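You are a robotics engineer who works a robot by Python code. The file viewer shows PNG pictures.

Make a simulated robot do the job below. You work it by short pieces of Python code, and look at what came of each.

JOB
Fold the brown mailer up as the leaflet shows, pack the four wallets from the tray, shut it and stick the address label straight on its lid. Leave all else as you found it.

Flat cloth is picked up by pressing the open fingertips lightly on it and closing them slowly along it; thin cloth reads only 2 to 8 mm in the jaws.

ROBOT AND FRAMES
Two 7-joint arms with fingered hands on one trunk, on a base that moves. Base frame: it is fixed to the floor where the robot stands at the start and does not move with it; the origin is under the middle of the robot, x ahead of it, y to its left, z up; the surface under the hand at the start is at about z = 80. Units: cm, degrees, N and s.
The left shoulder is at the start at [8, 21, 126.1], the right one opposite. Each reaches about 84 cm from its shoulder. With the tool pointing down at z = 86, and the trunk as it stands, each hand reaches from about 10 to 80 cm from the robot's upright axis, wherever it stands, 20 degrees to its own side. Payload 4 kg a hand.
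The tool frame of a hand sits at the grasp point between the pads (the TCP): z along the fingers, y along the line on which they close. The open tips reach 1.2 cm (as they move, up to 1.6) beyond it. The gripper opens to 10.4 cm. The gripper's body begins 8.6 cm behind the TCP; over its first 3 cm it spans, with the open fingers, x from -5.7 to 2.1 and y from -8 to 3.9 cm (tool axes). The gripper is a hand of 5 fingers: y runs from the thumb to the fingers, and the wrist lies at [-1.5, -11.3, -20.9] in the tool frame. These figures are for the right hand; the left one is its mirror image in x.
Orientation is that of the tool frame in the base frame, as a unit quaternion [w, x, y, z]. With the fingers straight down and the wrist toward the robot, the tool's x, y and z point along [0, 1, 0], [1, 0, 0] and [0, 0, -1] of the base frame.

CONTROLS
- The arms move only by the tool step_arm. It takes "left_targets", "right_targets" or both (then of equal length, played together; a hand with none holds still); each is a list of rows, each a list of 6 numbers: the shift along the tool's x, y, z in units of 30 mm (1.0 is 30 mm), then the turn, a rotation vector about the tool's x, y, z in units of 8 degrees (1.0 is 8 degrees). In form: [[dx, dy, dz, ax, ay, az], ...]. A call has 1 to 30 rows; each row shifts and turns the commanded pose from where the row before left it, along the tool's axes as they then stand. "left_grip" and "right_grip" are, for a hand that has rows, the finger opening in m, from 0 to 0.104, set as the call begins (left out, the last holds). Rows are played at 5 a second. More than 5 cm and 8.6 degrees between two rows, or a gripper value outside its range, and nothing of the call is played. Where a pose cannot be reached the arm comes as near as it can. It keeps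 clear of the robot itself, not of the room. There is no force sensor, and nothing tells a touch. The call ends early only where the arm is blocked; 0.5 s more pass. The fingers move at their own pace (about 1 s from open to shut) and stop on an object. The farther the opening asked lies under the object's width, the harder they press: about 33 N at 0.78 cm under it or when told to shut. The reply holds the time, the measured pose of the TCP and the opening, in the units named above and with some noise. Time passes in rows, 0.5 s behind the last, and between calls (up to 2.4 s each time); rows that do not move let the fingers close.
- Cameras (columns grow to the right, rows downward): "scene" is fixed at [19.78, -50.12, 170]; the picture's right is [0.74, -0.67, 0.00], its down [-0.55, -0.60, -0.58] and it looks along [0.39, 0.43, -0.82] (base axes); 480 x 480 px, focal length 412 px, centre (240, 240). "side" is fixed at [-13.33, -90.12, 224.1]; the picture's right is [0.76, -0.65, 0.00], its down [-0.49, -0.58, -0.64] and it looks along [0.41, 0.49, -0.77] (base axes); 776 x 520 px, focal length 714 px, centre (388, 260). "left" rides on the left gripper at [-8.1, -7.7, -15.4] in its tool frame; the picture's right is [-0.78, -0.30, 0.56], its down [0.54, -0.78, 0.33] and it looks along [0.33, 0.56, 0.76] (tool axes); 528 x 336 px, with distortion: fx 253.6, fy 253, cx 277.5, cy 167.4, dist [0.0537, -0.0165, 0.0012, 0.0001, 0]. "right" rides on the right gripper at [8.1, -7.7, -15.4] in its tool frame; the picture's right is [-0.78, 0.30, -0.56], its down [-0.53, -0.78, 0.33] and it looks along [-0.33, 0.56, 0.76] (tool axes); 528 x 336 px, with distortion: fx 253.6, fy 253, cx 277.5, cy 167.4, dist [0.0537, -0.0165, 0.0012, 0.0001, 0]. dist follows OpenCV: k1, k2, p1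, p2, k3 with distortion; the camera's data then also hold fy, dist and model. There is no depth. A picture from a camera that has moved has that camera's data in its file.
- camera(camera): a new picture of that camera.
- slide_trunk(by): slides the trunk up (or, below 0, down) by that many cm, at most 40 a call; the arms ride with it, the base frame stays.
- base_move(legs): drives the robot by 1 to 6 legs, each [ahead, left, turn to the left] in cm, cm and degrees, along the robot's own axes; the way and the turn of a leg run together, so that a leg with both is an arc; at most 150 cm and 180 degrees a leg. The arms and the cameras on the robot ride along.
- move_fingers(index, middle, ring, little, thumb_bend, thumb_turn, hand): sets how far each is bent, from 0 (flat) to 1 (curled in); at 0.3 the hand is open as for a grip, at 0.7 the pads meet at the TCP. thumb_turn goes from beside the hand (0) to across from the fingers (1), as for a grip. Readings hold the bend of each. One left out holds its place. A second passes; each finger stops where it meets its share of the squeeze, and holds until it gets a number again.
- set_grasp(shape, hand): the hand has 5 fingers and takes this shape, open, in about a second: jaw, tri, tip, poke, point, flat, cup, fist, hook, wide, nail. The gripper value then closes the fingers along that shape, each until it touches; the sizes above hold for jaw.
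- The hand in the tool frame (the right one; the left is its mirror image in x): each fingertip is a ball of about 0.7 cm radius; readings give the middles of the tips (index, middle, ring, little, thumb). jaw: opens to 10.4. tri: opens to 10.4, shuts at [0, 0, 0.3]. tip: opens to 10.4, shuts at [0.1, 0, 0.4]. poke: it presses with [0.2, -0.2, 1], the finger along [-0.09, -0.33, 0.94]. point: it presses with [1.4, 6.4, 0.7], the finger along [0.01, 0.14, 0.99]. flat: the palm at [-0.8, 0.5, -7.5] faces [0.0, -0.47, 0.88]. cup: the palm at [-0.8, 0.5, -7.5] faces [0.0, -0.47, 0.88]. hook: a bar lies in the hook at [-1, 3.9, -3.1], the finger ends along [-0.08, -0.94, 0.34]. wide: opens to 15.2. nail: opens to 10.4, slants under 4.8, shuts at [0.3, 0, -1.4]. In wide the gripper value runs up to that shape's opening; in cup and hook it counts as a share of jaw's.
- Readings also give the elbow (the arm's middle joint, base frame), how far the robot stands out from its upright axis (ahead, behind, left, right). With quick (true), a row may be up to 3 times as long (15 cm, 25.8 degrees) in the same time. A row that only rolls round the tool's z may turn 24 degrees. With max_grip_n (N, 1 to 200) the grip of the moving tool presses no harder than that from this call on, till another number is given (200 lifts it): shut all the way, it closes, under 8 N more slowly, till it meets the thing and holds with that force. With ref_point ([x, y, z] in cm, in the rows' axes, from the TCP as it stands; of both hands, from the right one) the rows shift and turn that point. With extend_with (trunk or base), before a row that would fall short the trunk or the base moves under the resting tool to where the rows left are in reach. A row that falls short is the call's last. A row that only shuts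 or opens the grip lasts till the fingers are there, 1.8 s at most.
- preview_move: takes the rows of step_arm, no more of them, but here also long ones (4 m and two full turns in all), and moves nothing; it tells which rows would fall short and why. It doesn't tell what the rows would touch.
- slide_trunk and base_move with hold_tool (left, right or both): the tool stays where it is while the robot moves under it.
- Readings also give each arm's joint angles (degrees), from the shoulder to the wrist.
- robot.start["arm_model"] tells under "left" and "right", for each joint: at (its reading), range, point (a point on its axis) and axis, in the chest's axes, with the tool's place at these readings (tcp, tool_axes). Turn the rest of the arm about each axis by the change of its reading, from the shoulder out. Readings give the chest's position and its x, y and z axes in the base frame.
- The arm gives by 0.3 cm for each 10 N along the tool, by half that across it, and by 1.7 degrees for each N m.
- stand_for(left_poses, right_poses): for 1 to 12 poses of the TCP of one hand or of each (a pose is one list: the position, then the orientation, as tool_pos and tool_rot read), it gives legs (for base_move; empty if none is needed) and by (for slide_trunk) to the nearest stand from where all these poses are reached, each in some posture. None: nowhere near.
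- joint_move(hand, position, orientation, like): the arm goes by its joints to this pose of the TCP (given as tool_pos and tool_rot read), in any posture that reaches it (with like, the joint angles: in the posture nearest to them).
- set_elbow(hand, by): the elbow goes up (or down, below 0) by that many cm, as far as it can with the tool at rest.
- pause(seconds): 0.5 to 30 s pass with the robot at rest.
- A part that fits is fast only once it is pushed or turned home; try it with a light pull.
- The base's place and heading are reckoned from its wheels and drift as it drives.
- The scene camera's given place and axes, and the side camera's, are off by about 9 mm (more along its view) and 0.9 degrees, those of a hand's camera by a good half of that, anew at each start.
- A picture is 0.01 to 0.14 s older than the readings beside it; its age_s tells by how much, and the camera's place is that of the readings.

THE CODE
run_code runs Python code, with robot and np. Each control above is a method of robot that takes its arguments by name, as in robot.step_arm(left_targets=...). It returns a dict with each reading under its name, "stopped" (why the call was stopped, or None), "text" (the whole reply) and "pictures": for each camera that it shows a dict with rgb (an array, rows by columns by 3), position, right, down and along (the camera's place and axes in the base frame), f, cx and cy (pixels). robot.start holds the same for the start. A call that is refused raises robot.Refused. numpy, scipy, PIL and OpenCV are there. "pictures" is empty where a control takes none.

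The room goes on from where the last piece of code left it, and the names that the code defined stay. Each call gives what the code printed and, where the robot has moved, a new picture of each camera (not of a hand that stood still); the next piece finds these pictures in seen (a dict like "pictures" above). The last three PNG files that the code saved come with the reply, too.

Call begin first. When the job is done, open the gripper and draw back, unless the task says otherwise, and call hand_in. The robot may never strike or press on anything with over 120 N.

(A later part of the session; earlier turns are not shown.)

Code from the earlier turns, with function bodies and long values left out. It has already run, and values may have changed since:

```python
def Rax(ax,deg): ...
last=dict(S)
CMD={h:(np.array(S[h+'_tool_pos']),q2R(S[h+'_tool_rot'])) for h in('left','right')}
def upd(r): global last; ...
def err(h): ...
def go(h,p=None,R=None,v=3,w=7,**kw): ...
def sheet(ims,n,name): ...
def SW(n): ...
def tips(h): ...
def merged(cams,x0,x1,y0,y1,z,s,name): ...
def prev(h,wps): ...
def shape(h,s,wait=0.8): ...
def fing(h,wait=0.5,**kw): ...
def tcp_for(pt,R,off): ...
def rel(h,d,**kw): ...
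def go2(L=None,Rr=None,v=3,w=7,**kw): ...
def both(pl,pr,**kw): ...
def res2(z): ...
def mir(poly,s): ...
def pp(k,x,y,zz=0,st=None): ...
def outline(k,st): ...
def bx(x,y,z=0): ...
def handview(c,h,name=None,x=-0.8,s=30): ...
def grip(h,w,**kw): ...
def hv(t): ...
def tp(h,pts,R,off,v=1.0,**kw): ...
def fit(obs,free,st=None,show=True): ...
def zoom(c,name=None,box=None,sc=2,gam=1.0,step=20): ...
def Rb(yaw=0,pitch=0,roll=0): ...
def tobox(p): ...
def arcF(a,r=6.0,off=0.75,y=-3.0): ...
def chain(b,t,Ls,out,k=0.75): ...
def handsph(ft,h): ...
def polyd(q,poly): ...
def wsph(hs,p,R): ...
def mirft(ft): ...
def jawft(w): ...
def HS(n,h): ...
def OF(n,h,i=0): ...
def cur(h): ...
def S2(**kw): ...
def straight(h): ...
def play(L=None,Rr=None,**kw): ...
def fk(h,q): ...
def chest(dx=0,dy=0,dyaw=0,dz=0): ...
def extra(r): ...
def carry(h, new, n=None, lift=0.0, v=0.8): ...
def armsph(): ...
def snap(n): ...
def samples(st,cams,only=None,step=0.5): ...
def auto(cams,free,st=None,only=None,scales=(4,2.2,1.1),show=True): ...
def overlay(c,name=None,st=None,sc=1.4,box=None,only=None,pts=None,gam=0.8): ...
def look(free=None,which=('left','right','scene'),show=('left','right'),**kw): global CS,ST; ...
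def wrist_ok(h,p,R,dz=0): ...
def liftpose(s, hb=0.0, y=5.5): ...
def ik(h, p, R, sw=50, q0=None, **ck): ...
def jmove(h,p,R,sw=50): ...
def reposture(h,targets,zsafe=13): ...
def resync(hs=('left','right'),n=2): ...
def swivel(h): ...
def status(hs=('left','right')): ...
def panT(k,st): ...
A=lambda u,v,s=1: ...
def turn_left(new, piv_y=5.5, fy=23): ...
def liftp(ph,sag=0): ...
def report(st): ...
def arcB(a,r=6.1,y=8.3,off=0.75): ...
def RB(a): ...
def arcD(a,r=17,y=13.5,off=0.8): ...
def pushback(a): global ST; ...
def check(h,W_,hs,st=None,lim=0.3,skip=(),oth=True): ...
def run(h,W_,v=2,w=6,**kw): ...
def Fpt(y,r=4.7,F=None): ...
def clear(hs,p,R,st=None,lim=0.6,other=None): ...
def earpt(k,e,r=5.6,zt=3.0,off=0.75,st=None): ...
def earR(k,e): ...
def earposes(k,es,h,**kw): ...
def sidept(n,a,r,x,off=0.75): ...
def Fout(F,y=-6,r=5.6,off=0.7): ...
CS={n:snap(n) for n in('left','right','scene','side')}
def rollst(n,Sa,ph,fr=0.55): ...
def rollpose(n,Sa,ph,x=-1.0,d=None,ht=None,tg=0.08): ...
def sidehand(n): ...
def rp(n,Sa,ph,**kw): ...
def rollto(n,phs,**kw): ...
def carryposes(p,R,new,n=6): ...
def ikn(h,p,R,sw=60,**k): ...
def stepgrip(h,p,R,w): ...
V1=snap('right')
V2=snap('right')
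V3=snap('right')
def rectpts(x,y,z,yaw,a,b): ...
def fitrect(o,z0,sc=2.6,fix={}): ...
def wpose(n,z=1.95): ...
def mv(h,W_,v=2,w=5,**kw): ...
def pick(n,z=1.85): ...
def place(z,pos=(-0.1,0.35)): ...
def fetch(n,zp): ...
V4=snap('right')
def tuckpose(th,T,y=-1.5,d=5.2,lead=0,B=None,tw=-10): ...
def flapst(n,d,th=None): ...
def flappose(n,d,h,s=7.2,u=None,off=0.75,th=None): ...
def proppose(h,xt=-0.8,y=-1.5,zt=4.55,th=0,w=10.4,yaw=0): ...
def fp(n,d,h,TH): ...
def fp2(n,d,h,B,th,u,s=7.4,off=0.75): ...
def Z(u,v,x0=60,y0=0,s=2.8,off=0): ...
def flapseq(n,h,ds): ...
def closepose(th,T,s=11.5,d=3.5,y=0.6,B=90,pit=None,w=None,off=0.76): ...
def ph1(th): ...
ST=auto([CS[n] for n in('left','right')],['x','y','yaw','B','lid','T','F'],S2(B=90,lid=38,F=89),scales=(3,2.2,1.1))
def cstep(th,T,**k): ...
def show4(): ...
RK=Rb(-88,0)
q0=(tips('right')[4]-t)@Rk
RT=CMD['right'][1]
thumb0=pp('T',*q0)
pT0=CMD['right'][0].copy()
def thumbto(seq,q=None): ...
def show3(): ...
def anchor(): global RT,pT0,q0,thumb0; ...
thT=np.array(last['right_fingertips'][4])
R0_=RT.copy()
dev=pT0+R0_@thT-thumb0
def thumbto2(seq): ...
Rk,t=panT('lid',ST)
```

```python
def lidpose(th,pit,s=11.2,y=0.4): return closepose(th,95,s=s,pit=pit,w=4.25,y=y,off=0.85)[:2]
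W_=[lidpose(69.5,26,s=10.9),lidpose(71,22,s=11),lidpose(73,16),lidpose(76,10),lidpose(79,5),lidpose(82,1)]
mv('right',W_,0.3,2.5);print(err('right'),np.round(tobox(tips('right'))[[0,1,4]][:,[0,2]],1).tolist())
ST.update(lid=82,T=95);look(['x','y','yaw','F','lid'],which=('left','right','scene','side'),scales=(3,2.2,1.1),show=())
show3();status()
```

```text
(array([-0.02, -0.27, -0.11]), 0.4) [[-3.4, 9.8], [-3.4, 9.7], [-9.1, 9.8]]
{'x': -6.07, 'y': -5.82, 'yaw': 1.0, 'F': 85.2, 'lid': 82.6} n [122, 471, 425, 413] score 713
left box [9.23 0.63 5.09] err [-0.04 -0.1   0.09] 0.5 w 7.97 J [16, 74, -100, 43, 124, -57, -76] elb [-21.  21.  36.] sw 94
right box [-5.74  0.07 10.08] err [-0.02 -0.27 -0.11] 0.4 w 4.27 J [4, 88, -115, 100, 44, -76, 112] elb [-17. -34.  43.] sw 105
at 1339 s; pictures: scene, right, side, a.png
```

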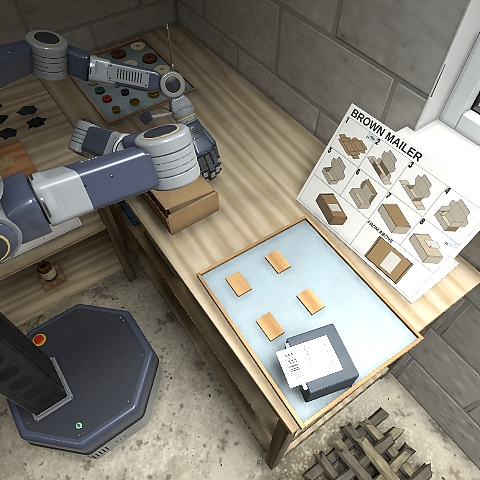

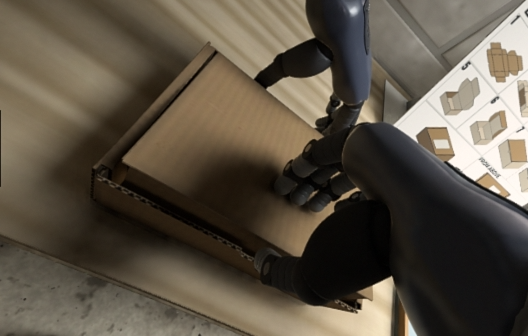

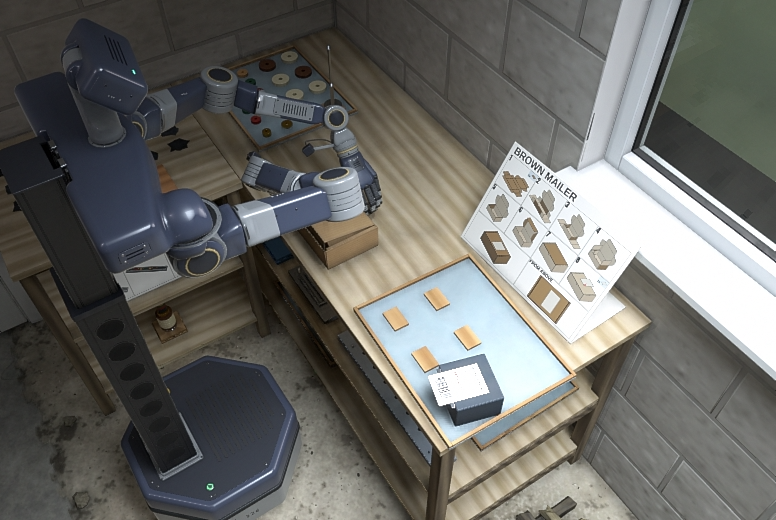

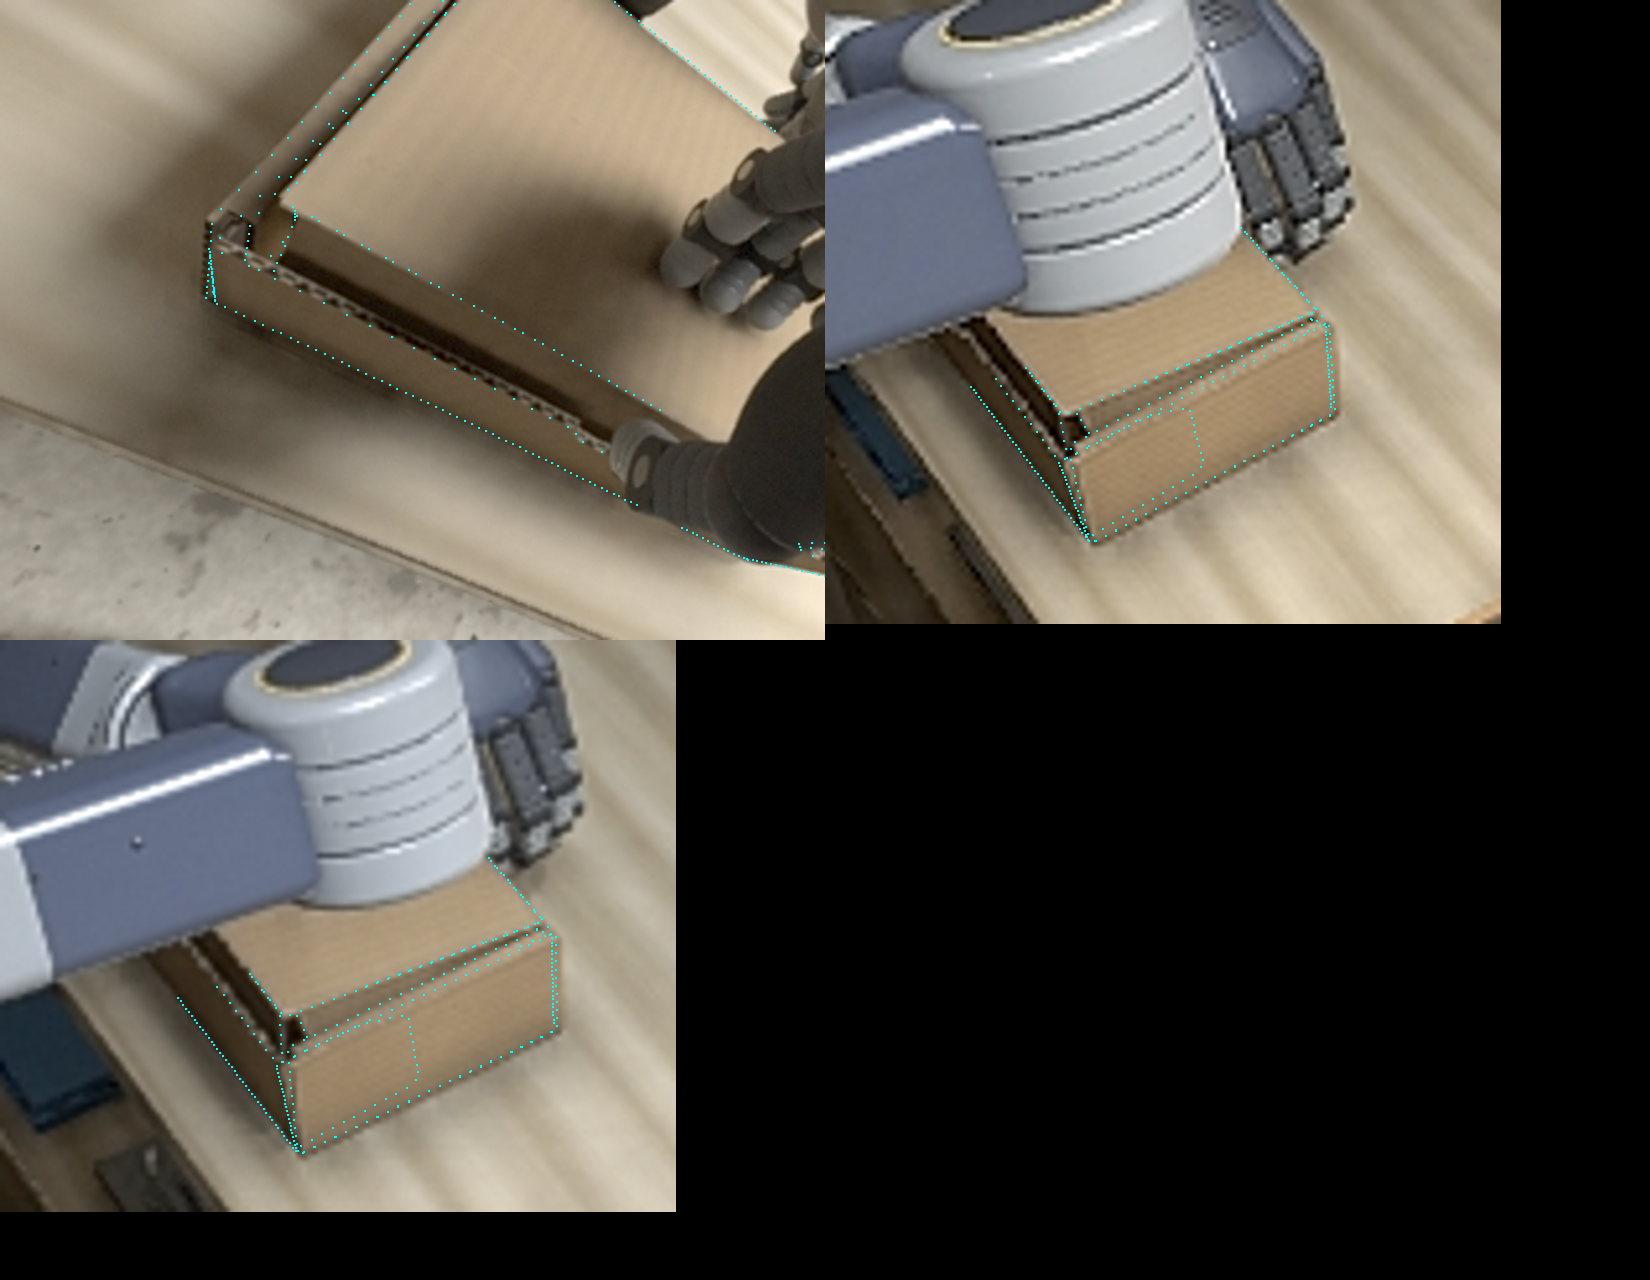

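```python
for th,pit in((84,-3),(86,-6),(88,-8),(89.5,-8),(91,-8),(92,-8)):
    mv('right',[lidpose(th,pit,s=11.5)],0.25,2.5);e=err('right');print(th,e,np.round(tobox(tips('right'))[[0,1,4]][:,[0,2]],2).tolist())
    if e[0][2]>0.4:break
ST.update(lid=90,T=92);look(['x','y','yaw','F','lid'],which=('left','right','scene','side'),scales=(3,2.2,1.1),show=())
show3();status()
```

```text
84 (array([ 0.09, -0.06,  0.09]), 0.2) [[-3.52, 9.54], [-3.55, 9.57], [-9.34, 10.06]]
86 (array([ 0.04, -0.11,  0.06]), 0.4) [[-3.64, 9.12], [-3.67, 9.14], [-9.42, 9.93]]
88 (array([ 0.05, -0.07,  0.04]), 0.2) [[-3.69, 8.67], [-3.71, 8.71], [-9.43, 9.73]]
89.5 (array([-0.06, -0.17,  0.19]), 0.2) [[-3.83, 8.52], [-3.85, 8.56], [-9.57, 9.58]]
91 (array([ 0.02, -0.21,  0.  ]), 0.1) [[-3.84, 8.07], [-3.79, 8.08], [-9.51, 9.09]]
92 (array([-0.  , -0.07,  0.08]), 0.1) [[-3.86, 7.95], [-3.82, 7.96], [-9.54, 8.97]]
{'x': -6.22, 'y': -5.9, 'yaw': 2.0, 'F': 88.4, 'lid': 91.4} n [152, 408, 403, 396] score 609
left box [9.39 0.55 5.11] err [-0.05 -0.11  0.11] 0.5 w 7.97 J [16, 74, -100, 42, 124, -57, -77] elb [-21.  21.  36.] sw 93
right box [-6.45  0.52  8.76] err [-0.   -0.07  0.08] 0.1 w 4.35 J [5, 86, -113, 96, 53, -72, 104] elb [-17. -35.  42.] sw 103
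at 1344 s; pictures: scene, right, side, a.png
```

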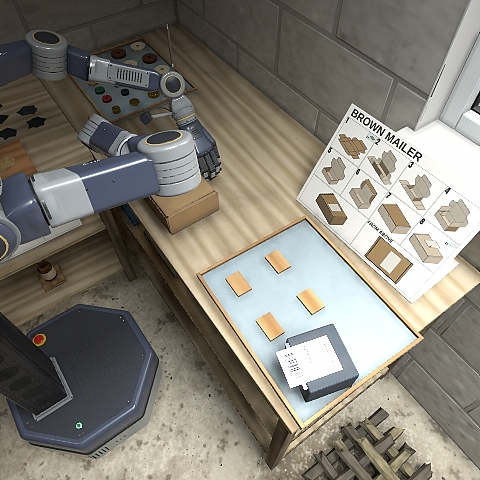

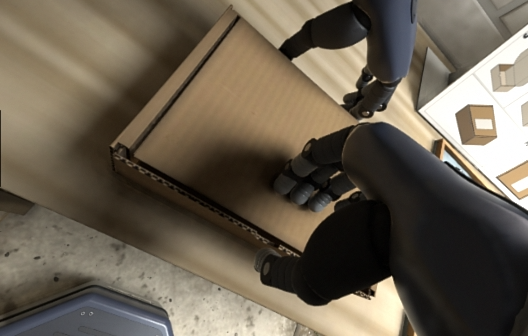

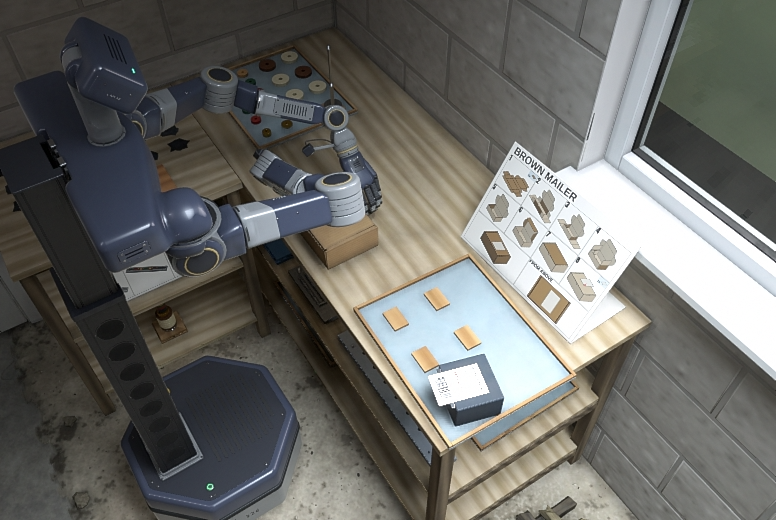

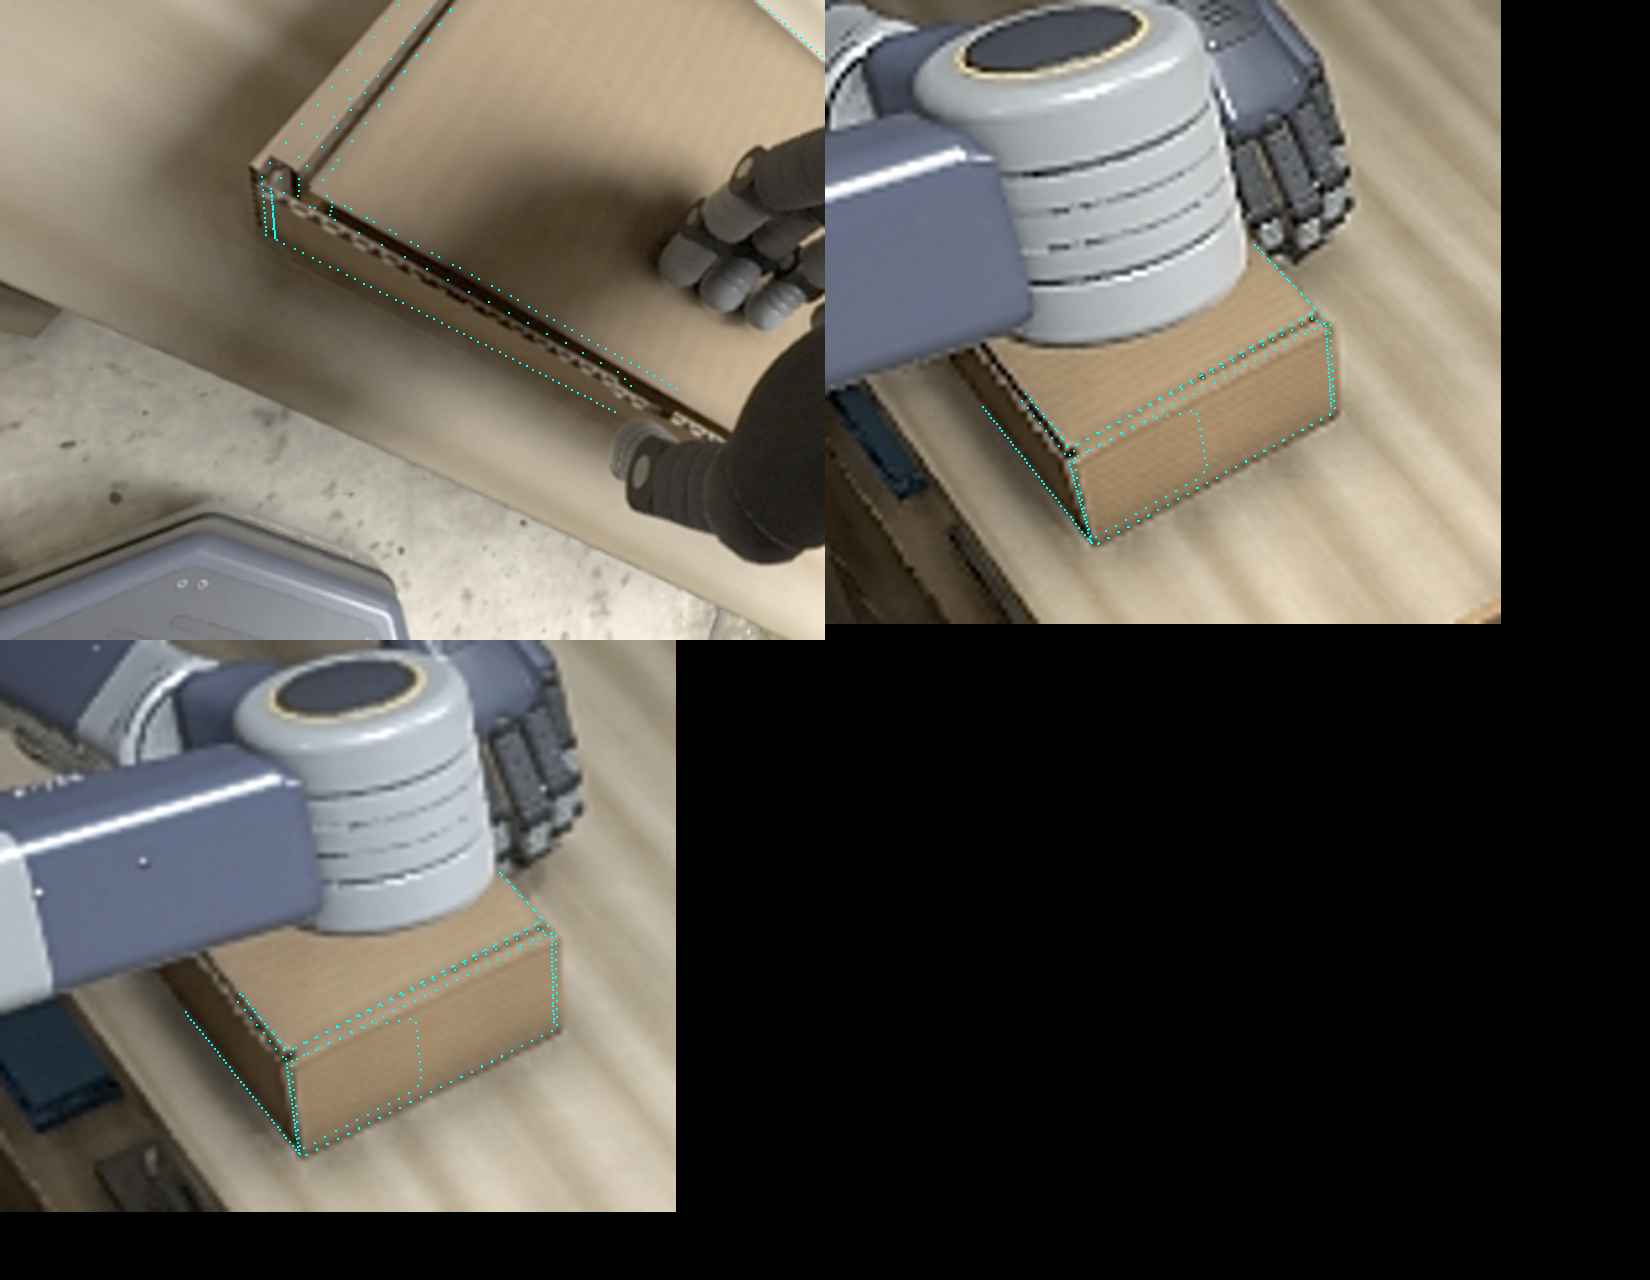

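```python
rel('right',[0,0,1.0],v=0.2);robot.pause(seconds=1);rel('right',[0,0,3],v=1);robot.pause(seconds=2)
ST.update(lid=90,F=86);look(['x','y','yaw','F','lid','B'],which=('left','right','scene','side'),scales=(2.2,1.1),show=())
show3();status()
```

```text
{'x': -6.11, 'y': -5.93, 'yaw': 1.7, 'F': 91.4, 'lid': 90.9, 'B': 90.3} n [152, 384, 435, 422] score 654
left box [9.28 0.63 5.1 ] err [-0.04 -0.12  0.1 ] 0.5 w 7.97 J [16, 74, -100, 42, 124, -57, -77] elb [-21.  21.  35.] sw 93
right box [-6.64  0.38 12.63] err [-0.07 -0.21 -0.05] 0.2 w 4.4 J [6, 92, -109, 98, 59, -75, 102] elb [-17. -35.  45.] sw 104
at 1350 s; pictures: scene, right, side, a.png
```

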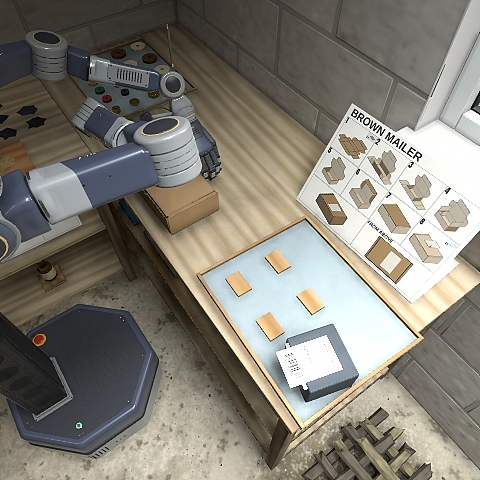

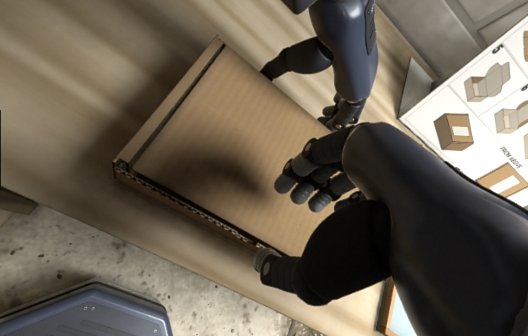

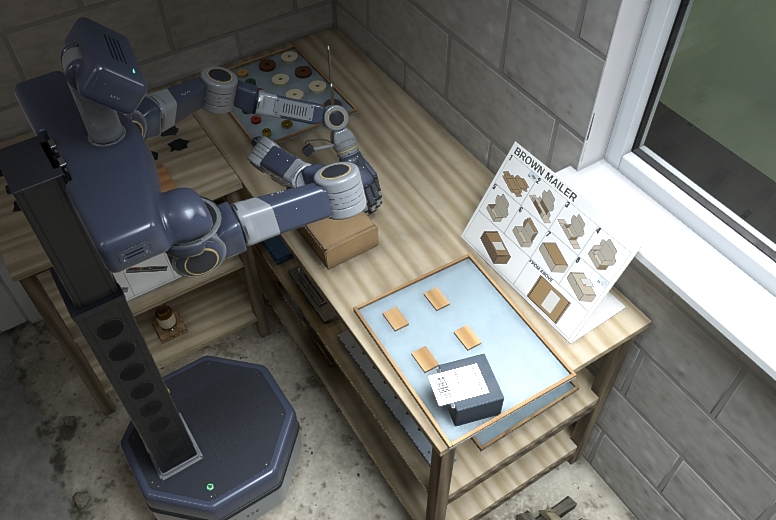

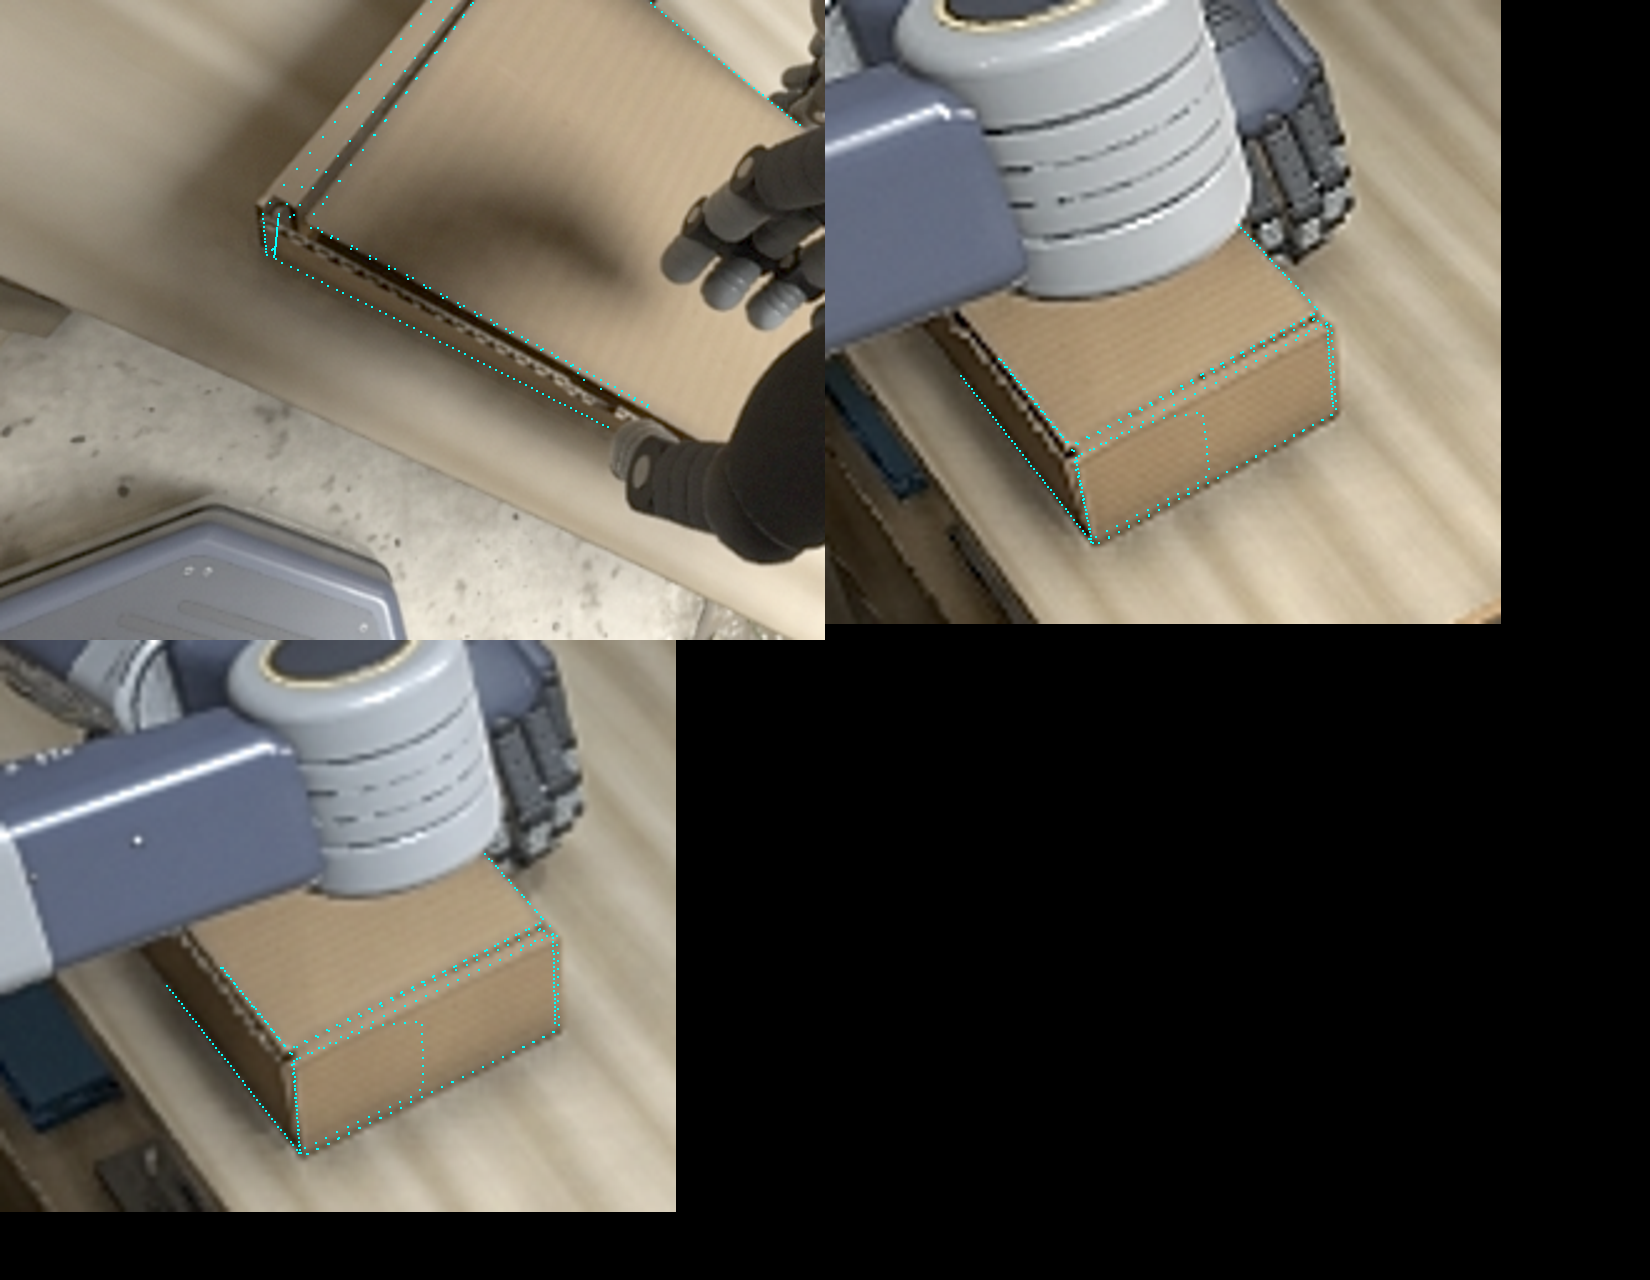

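```python
ST['F']=86
thT=np.array(last['right_fingertips'][4]);Rn=Rb(8,30)
def thp(x,y=-2.5,z=6.3): return (bx(x,y,z)-Rn@thT,Rn)
W_=[(bx(-8,-1,12.5),Rb(5,12)),thp(-10.2,z=8),thp(-10.0)]
assert check('right',W_,HS(jawft(4.3),'right'))==0
run('right',W_,1,4);robot.pause(seconds=0.5);resync(['right'])
for x in(-9.2,-8.8,-8.5,-8.2,-7.9):
    mv('right',[thp(x)],0.25);e=err('right');print(x,e,np.round(tobox(tips('right'))[[1,4]][:,[0,2]],2).tolist(),err('left'))
c1=snap('right')
mv('right',[thp(-10.2)],0.5);robot.pause(seconds=0.5);c2=snap('right')
mv('right',[thp(-10.5,z=9),(bx(-7,-1,13),Rb(5,0))],1,4);c3=snap('right')
sheet([zoom(c,box=(30,110,330,336),sc=2.7,gam=0.7) for c in(c1,c2,c3,CS['right'])],2,'a.png')
```

```text
-9.2 (array([ 0.11, -0.04, -0.02]), 0.3) [[-3.86, 9.01], [-9.08, 6.27]] (array([-0.03, -0.1 ,  0.1 ]), 0.5)
-8.8 (array([ 0.03, -0.07, -0.19]), 0.1) [[-3.54, 8.83], [-8.77, 6.1]] (array([-0.05, -0.1 ,  0.11]), 0.5)
-8.5 (array([ 0.01, -0.09, -0.28]), 0.2) [[-3.26, 8.74], [-8.53, 5.75]] (array([-0.03, -0.09,  0.11]), 0.5)
-8.2 (array([ 0.12, -0.11, -0.22]), 0.2) [[-2.85, 8.8], [-8.18, 5.93]] (array([ 0.02, -0.14,  0.14]), 0.5)
-7.9 (array([ 0.05, -0.  , -0.12]), 0.2) [[-2.61, 8.89], [-7.95, 6.04]] (array([0.04, 0.02, 0.09]), 0.5)
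at 1363 s; pictures: scene, right, side, a.png
```

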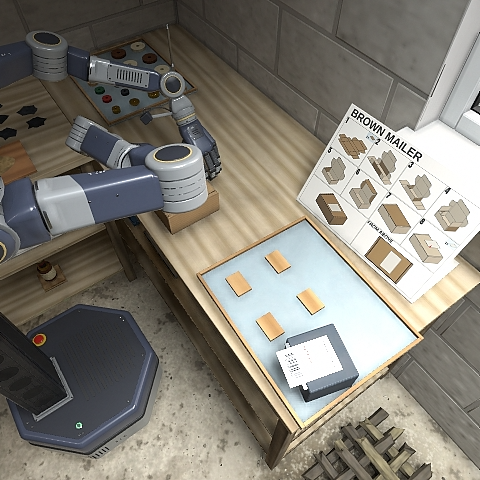

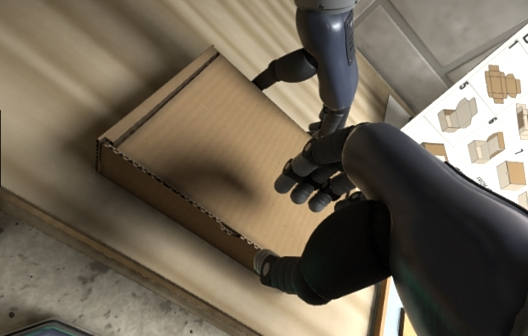

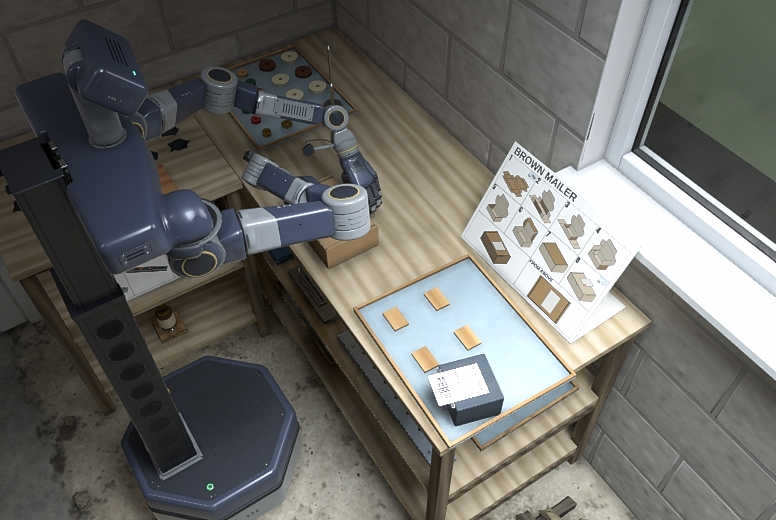

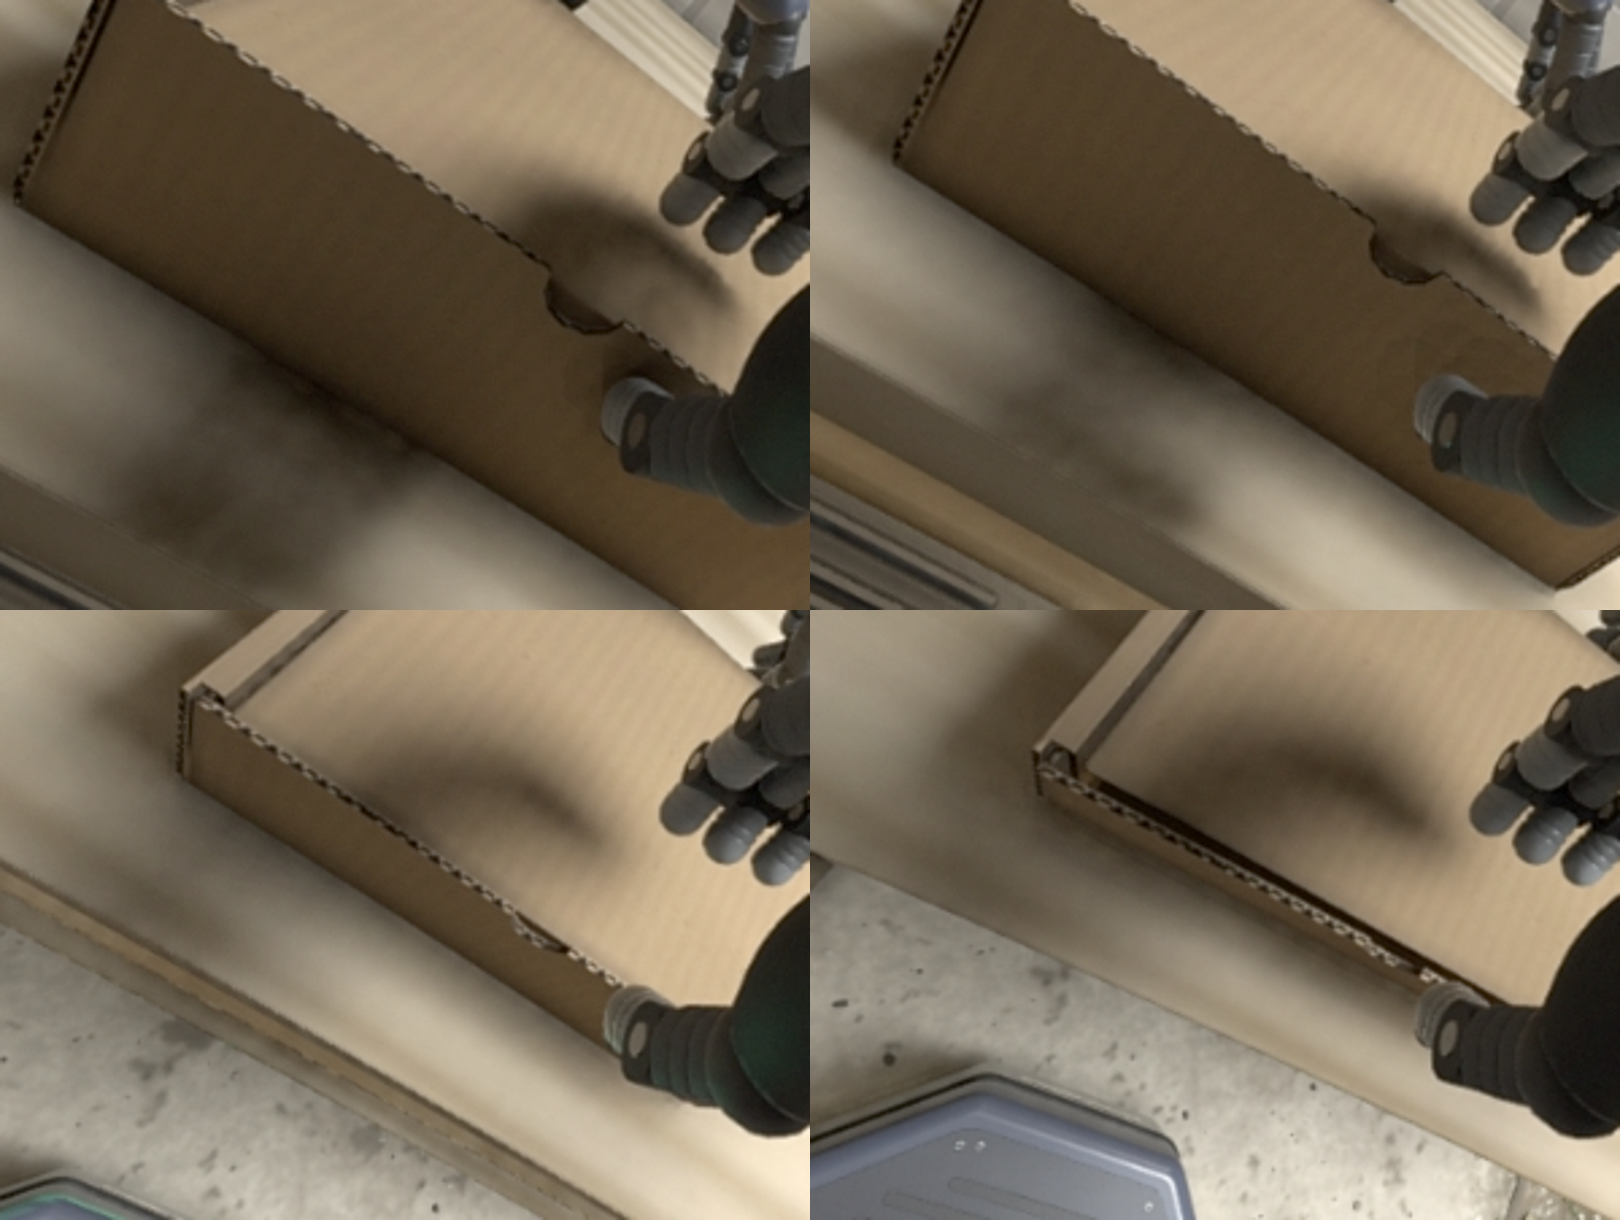

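```python
print(ST)
status()
```

```text
{'x': -6.114399999999996, 'y': -5.930599999999997, 'yaw': 1.6550000000000016, 'F': 86, 'B': 90.308, 'lid': 90.924, 'T': 92, 'eFL': 92.04800000000002, 'eBL': 88.76800000000004, 'SL': 89.5, 'rL': 90, 'IL': 90, 'dL': 88, 'eFR': 89.86000000000006, 'eBR': 97.30800000000005, 'SR': 90, 'rR': 90, 'IR': 90, 'dR': 91}
left box [9.28 0.76 5.15] err [-0.04  0.02  0.15] 0.3 w 7.92 J [16, 74, -100, 43, 124, -57, -76] elb [-21.  21.  35.] sw 93
right box [-6.81 -1.1  12.88] err [ 0.19 -0.09 -0.12] 0.1 w 4.35 J [11, 87, -108, 107, 43, -78, 102] elb [-18. -38.  42.] sw 98
at 1363 s; pictures: none, as the robot has not moved
```

```python
zoom(V2,'a.png',sc=3,gam=0.8)
```

```text
at 1363 s; pictures: a.png
```

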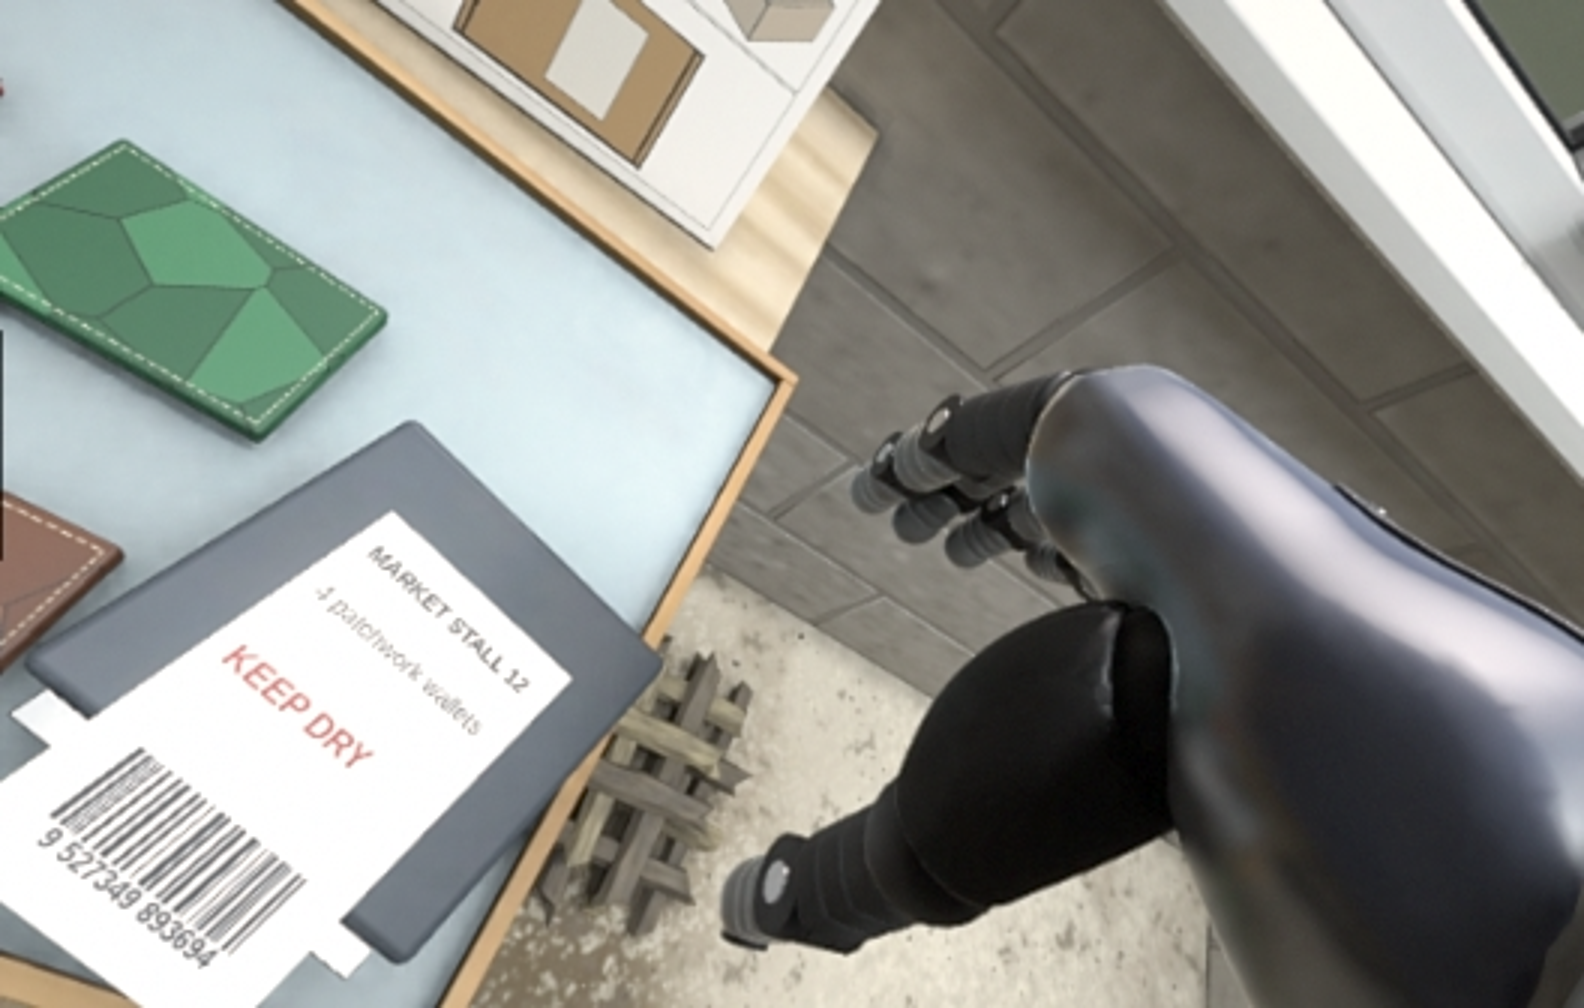

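```python
ST['F']=90
p,R=CMD['left']
hsl=cur('left')[0]
W1=[(p+[2,0,0],R),(bx(11,2,12),R),(bx(9,18,13),Rb(-80))]
print(check('left',W1,hsl))
W2=[(bx(11,2,12),R),(bx(9,18,13),Rb(-80)),(bx(-2,27,13),Rb(-80))]
print(prev('left',W1+W2[-1:]))
```

```text
0
every row is in reach
at 1363 s; pictures: scene, side
```

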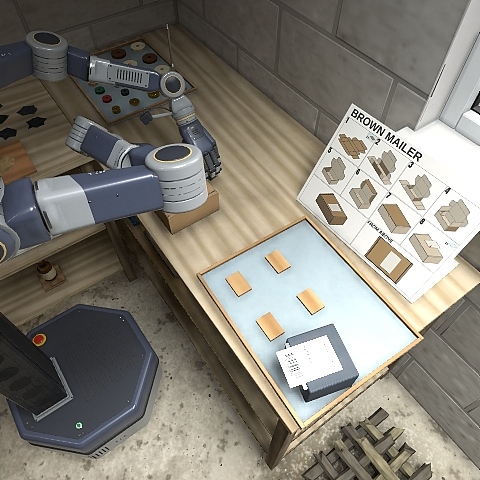

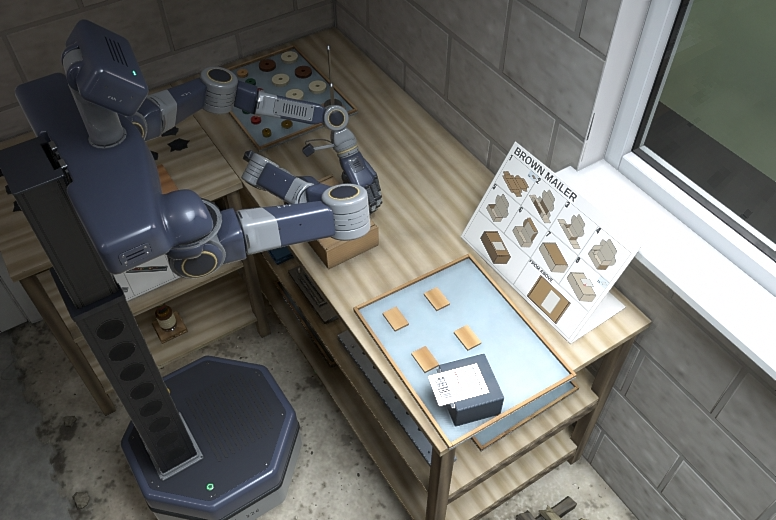

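```python
mv('left',W1[:1],1,5)
mv('left',W1[1:],2,5)
print(check('left',[(bx(-2,27,14),Rb(-80))],hsl))
mv('left',[(bx(-2,27,14),Rb(-80))],2,5)
mv('right',[(bx(-7,-3,17),Rb(5,0))],2,5)
r=upd(robot.set_elbow(hand='right',by=-15));print(extra(r))
status()
```

```text
0
[]
left box [-1.8  26.89 14.12] err [ 0.2  -0.11  0.12] 0.7 w 7.93 J [66, 87, -101, 77, 126, -68, -80] elb [-38.  39.  41.] sw 97
right box [-6.84 -3.17 16.95] err [ 0.17 -0.17 -0.05] 0.2 w 4.35 J [19, 66, -85, 112, 32, -97, 78] elb [-21. -41.  30.] sw 67
at 1372 s; pictures: scene, right, left, side
```

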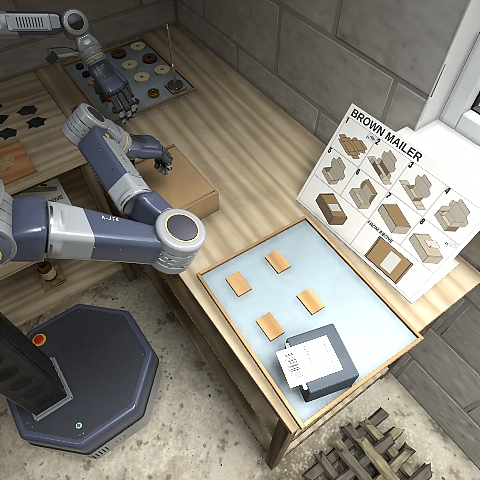

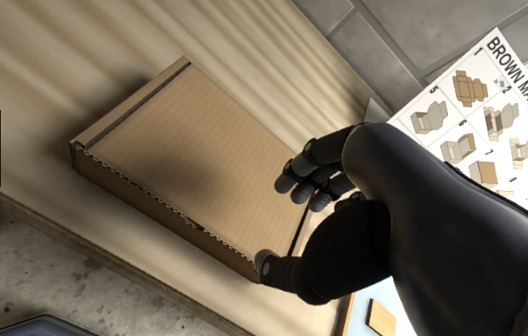

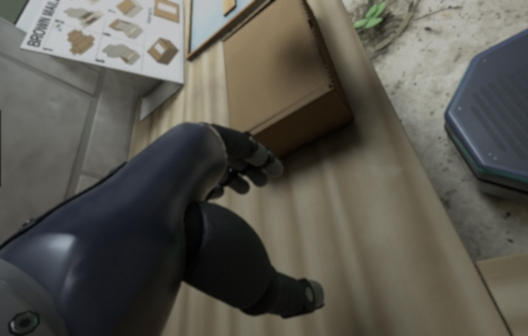

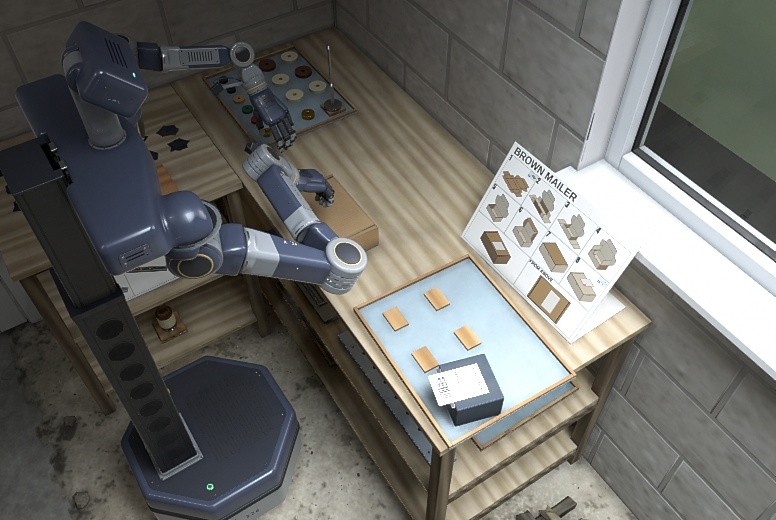

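```python
look(['x','y','yaw'],which=('left','right','scene','side'),show=(),scales=(2,1.1))
sheet([overlay(CS['right'],box=(40,30,340,310),sc=3,gam=0.6),overlay(CS['left'],box=(180,0,400,200),sc=4,gam=0.6)],2,'a.png')
sheet([zoom(V3,sc=1.8),zoom(V4,sc=1.8),zoom(V1,sc=1.8)],2,'b.png')
```

```text
{'x': -6.03, 'y': -5.79, 'yaw': 0.9} n [571, 493, 263, 229] score 880
at 1372 s; pictures: a.png, b.png
```

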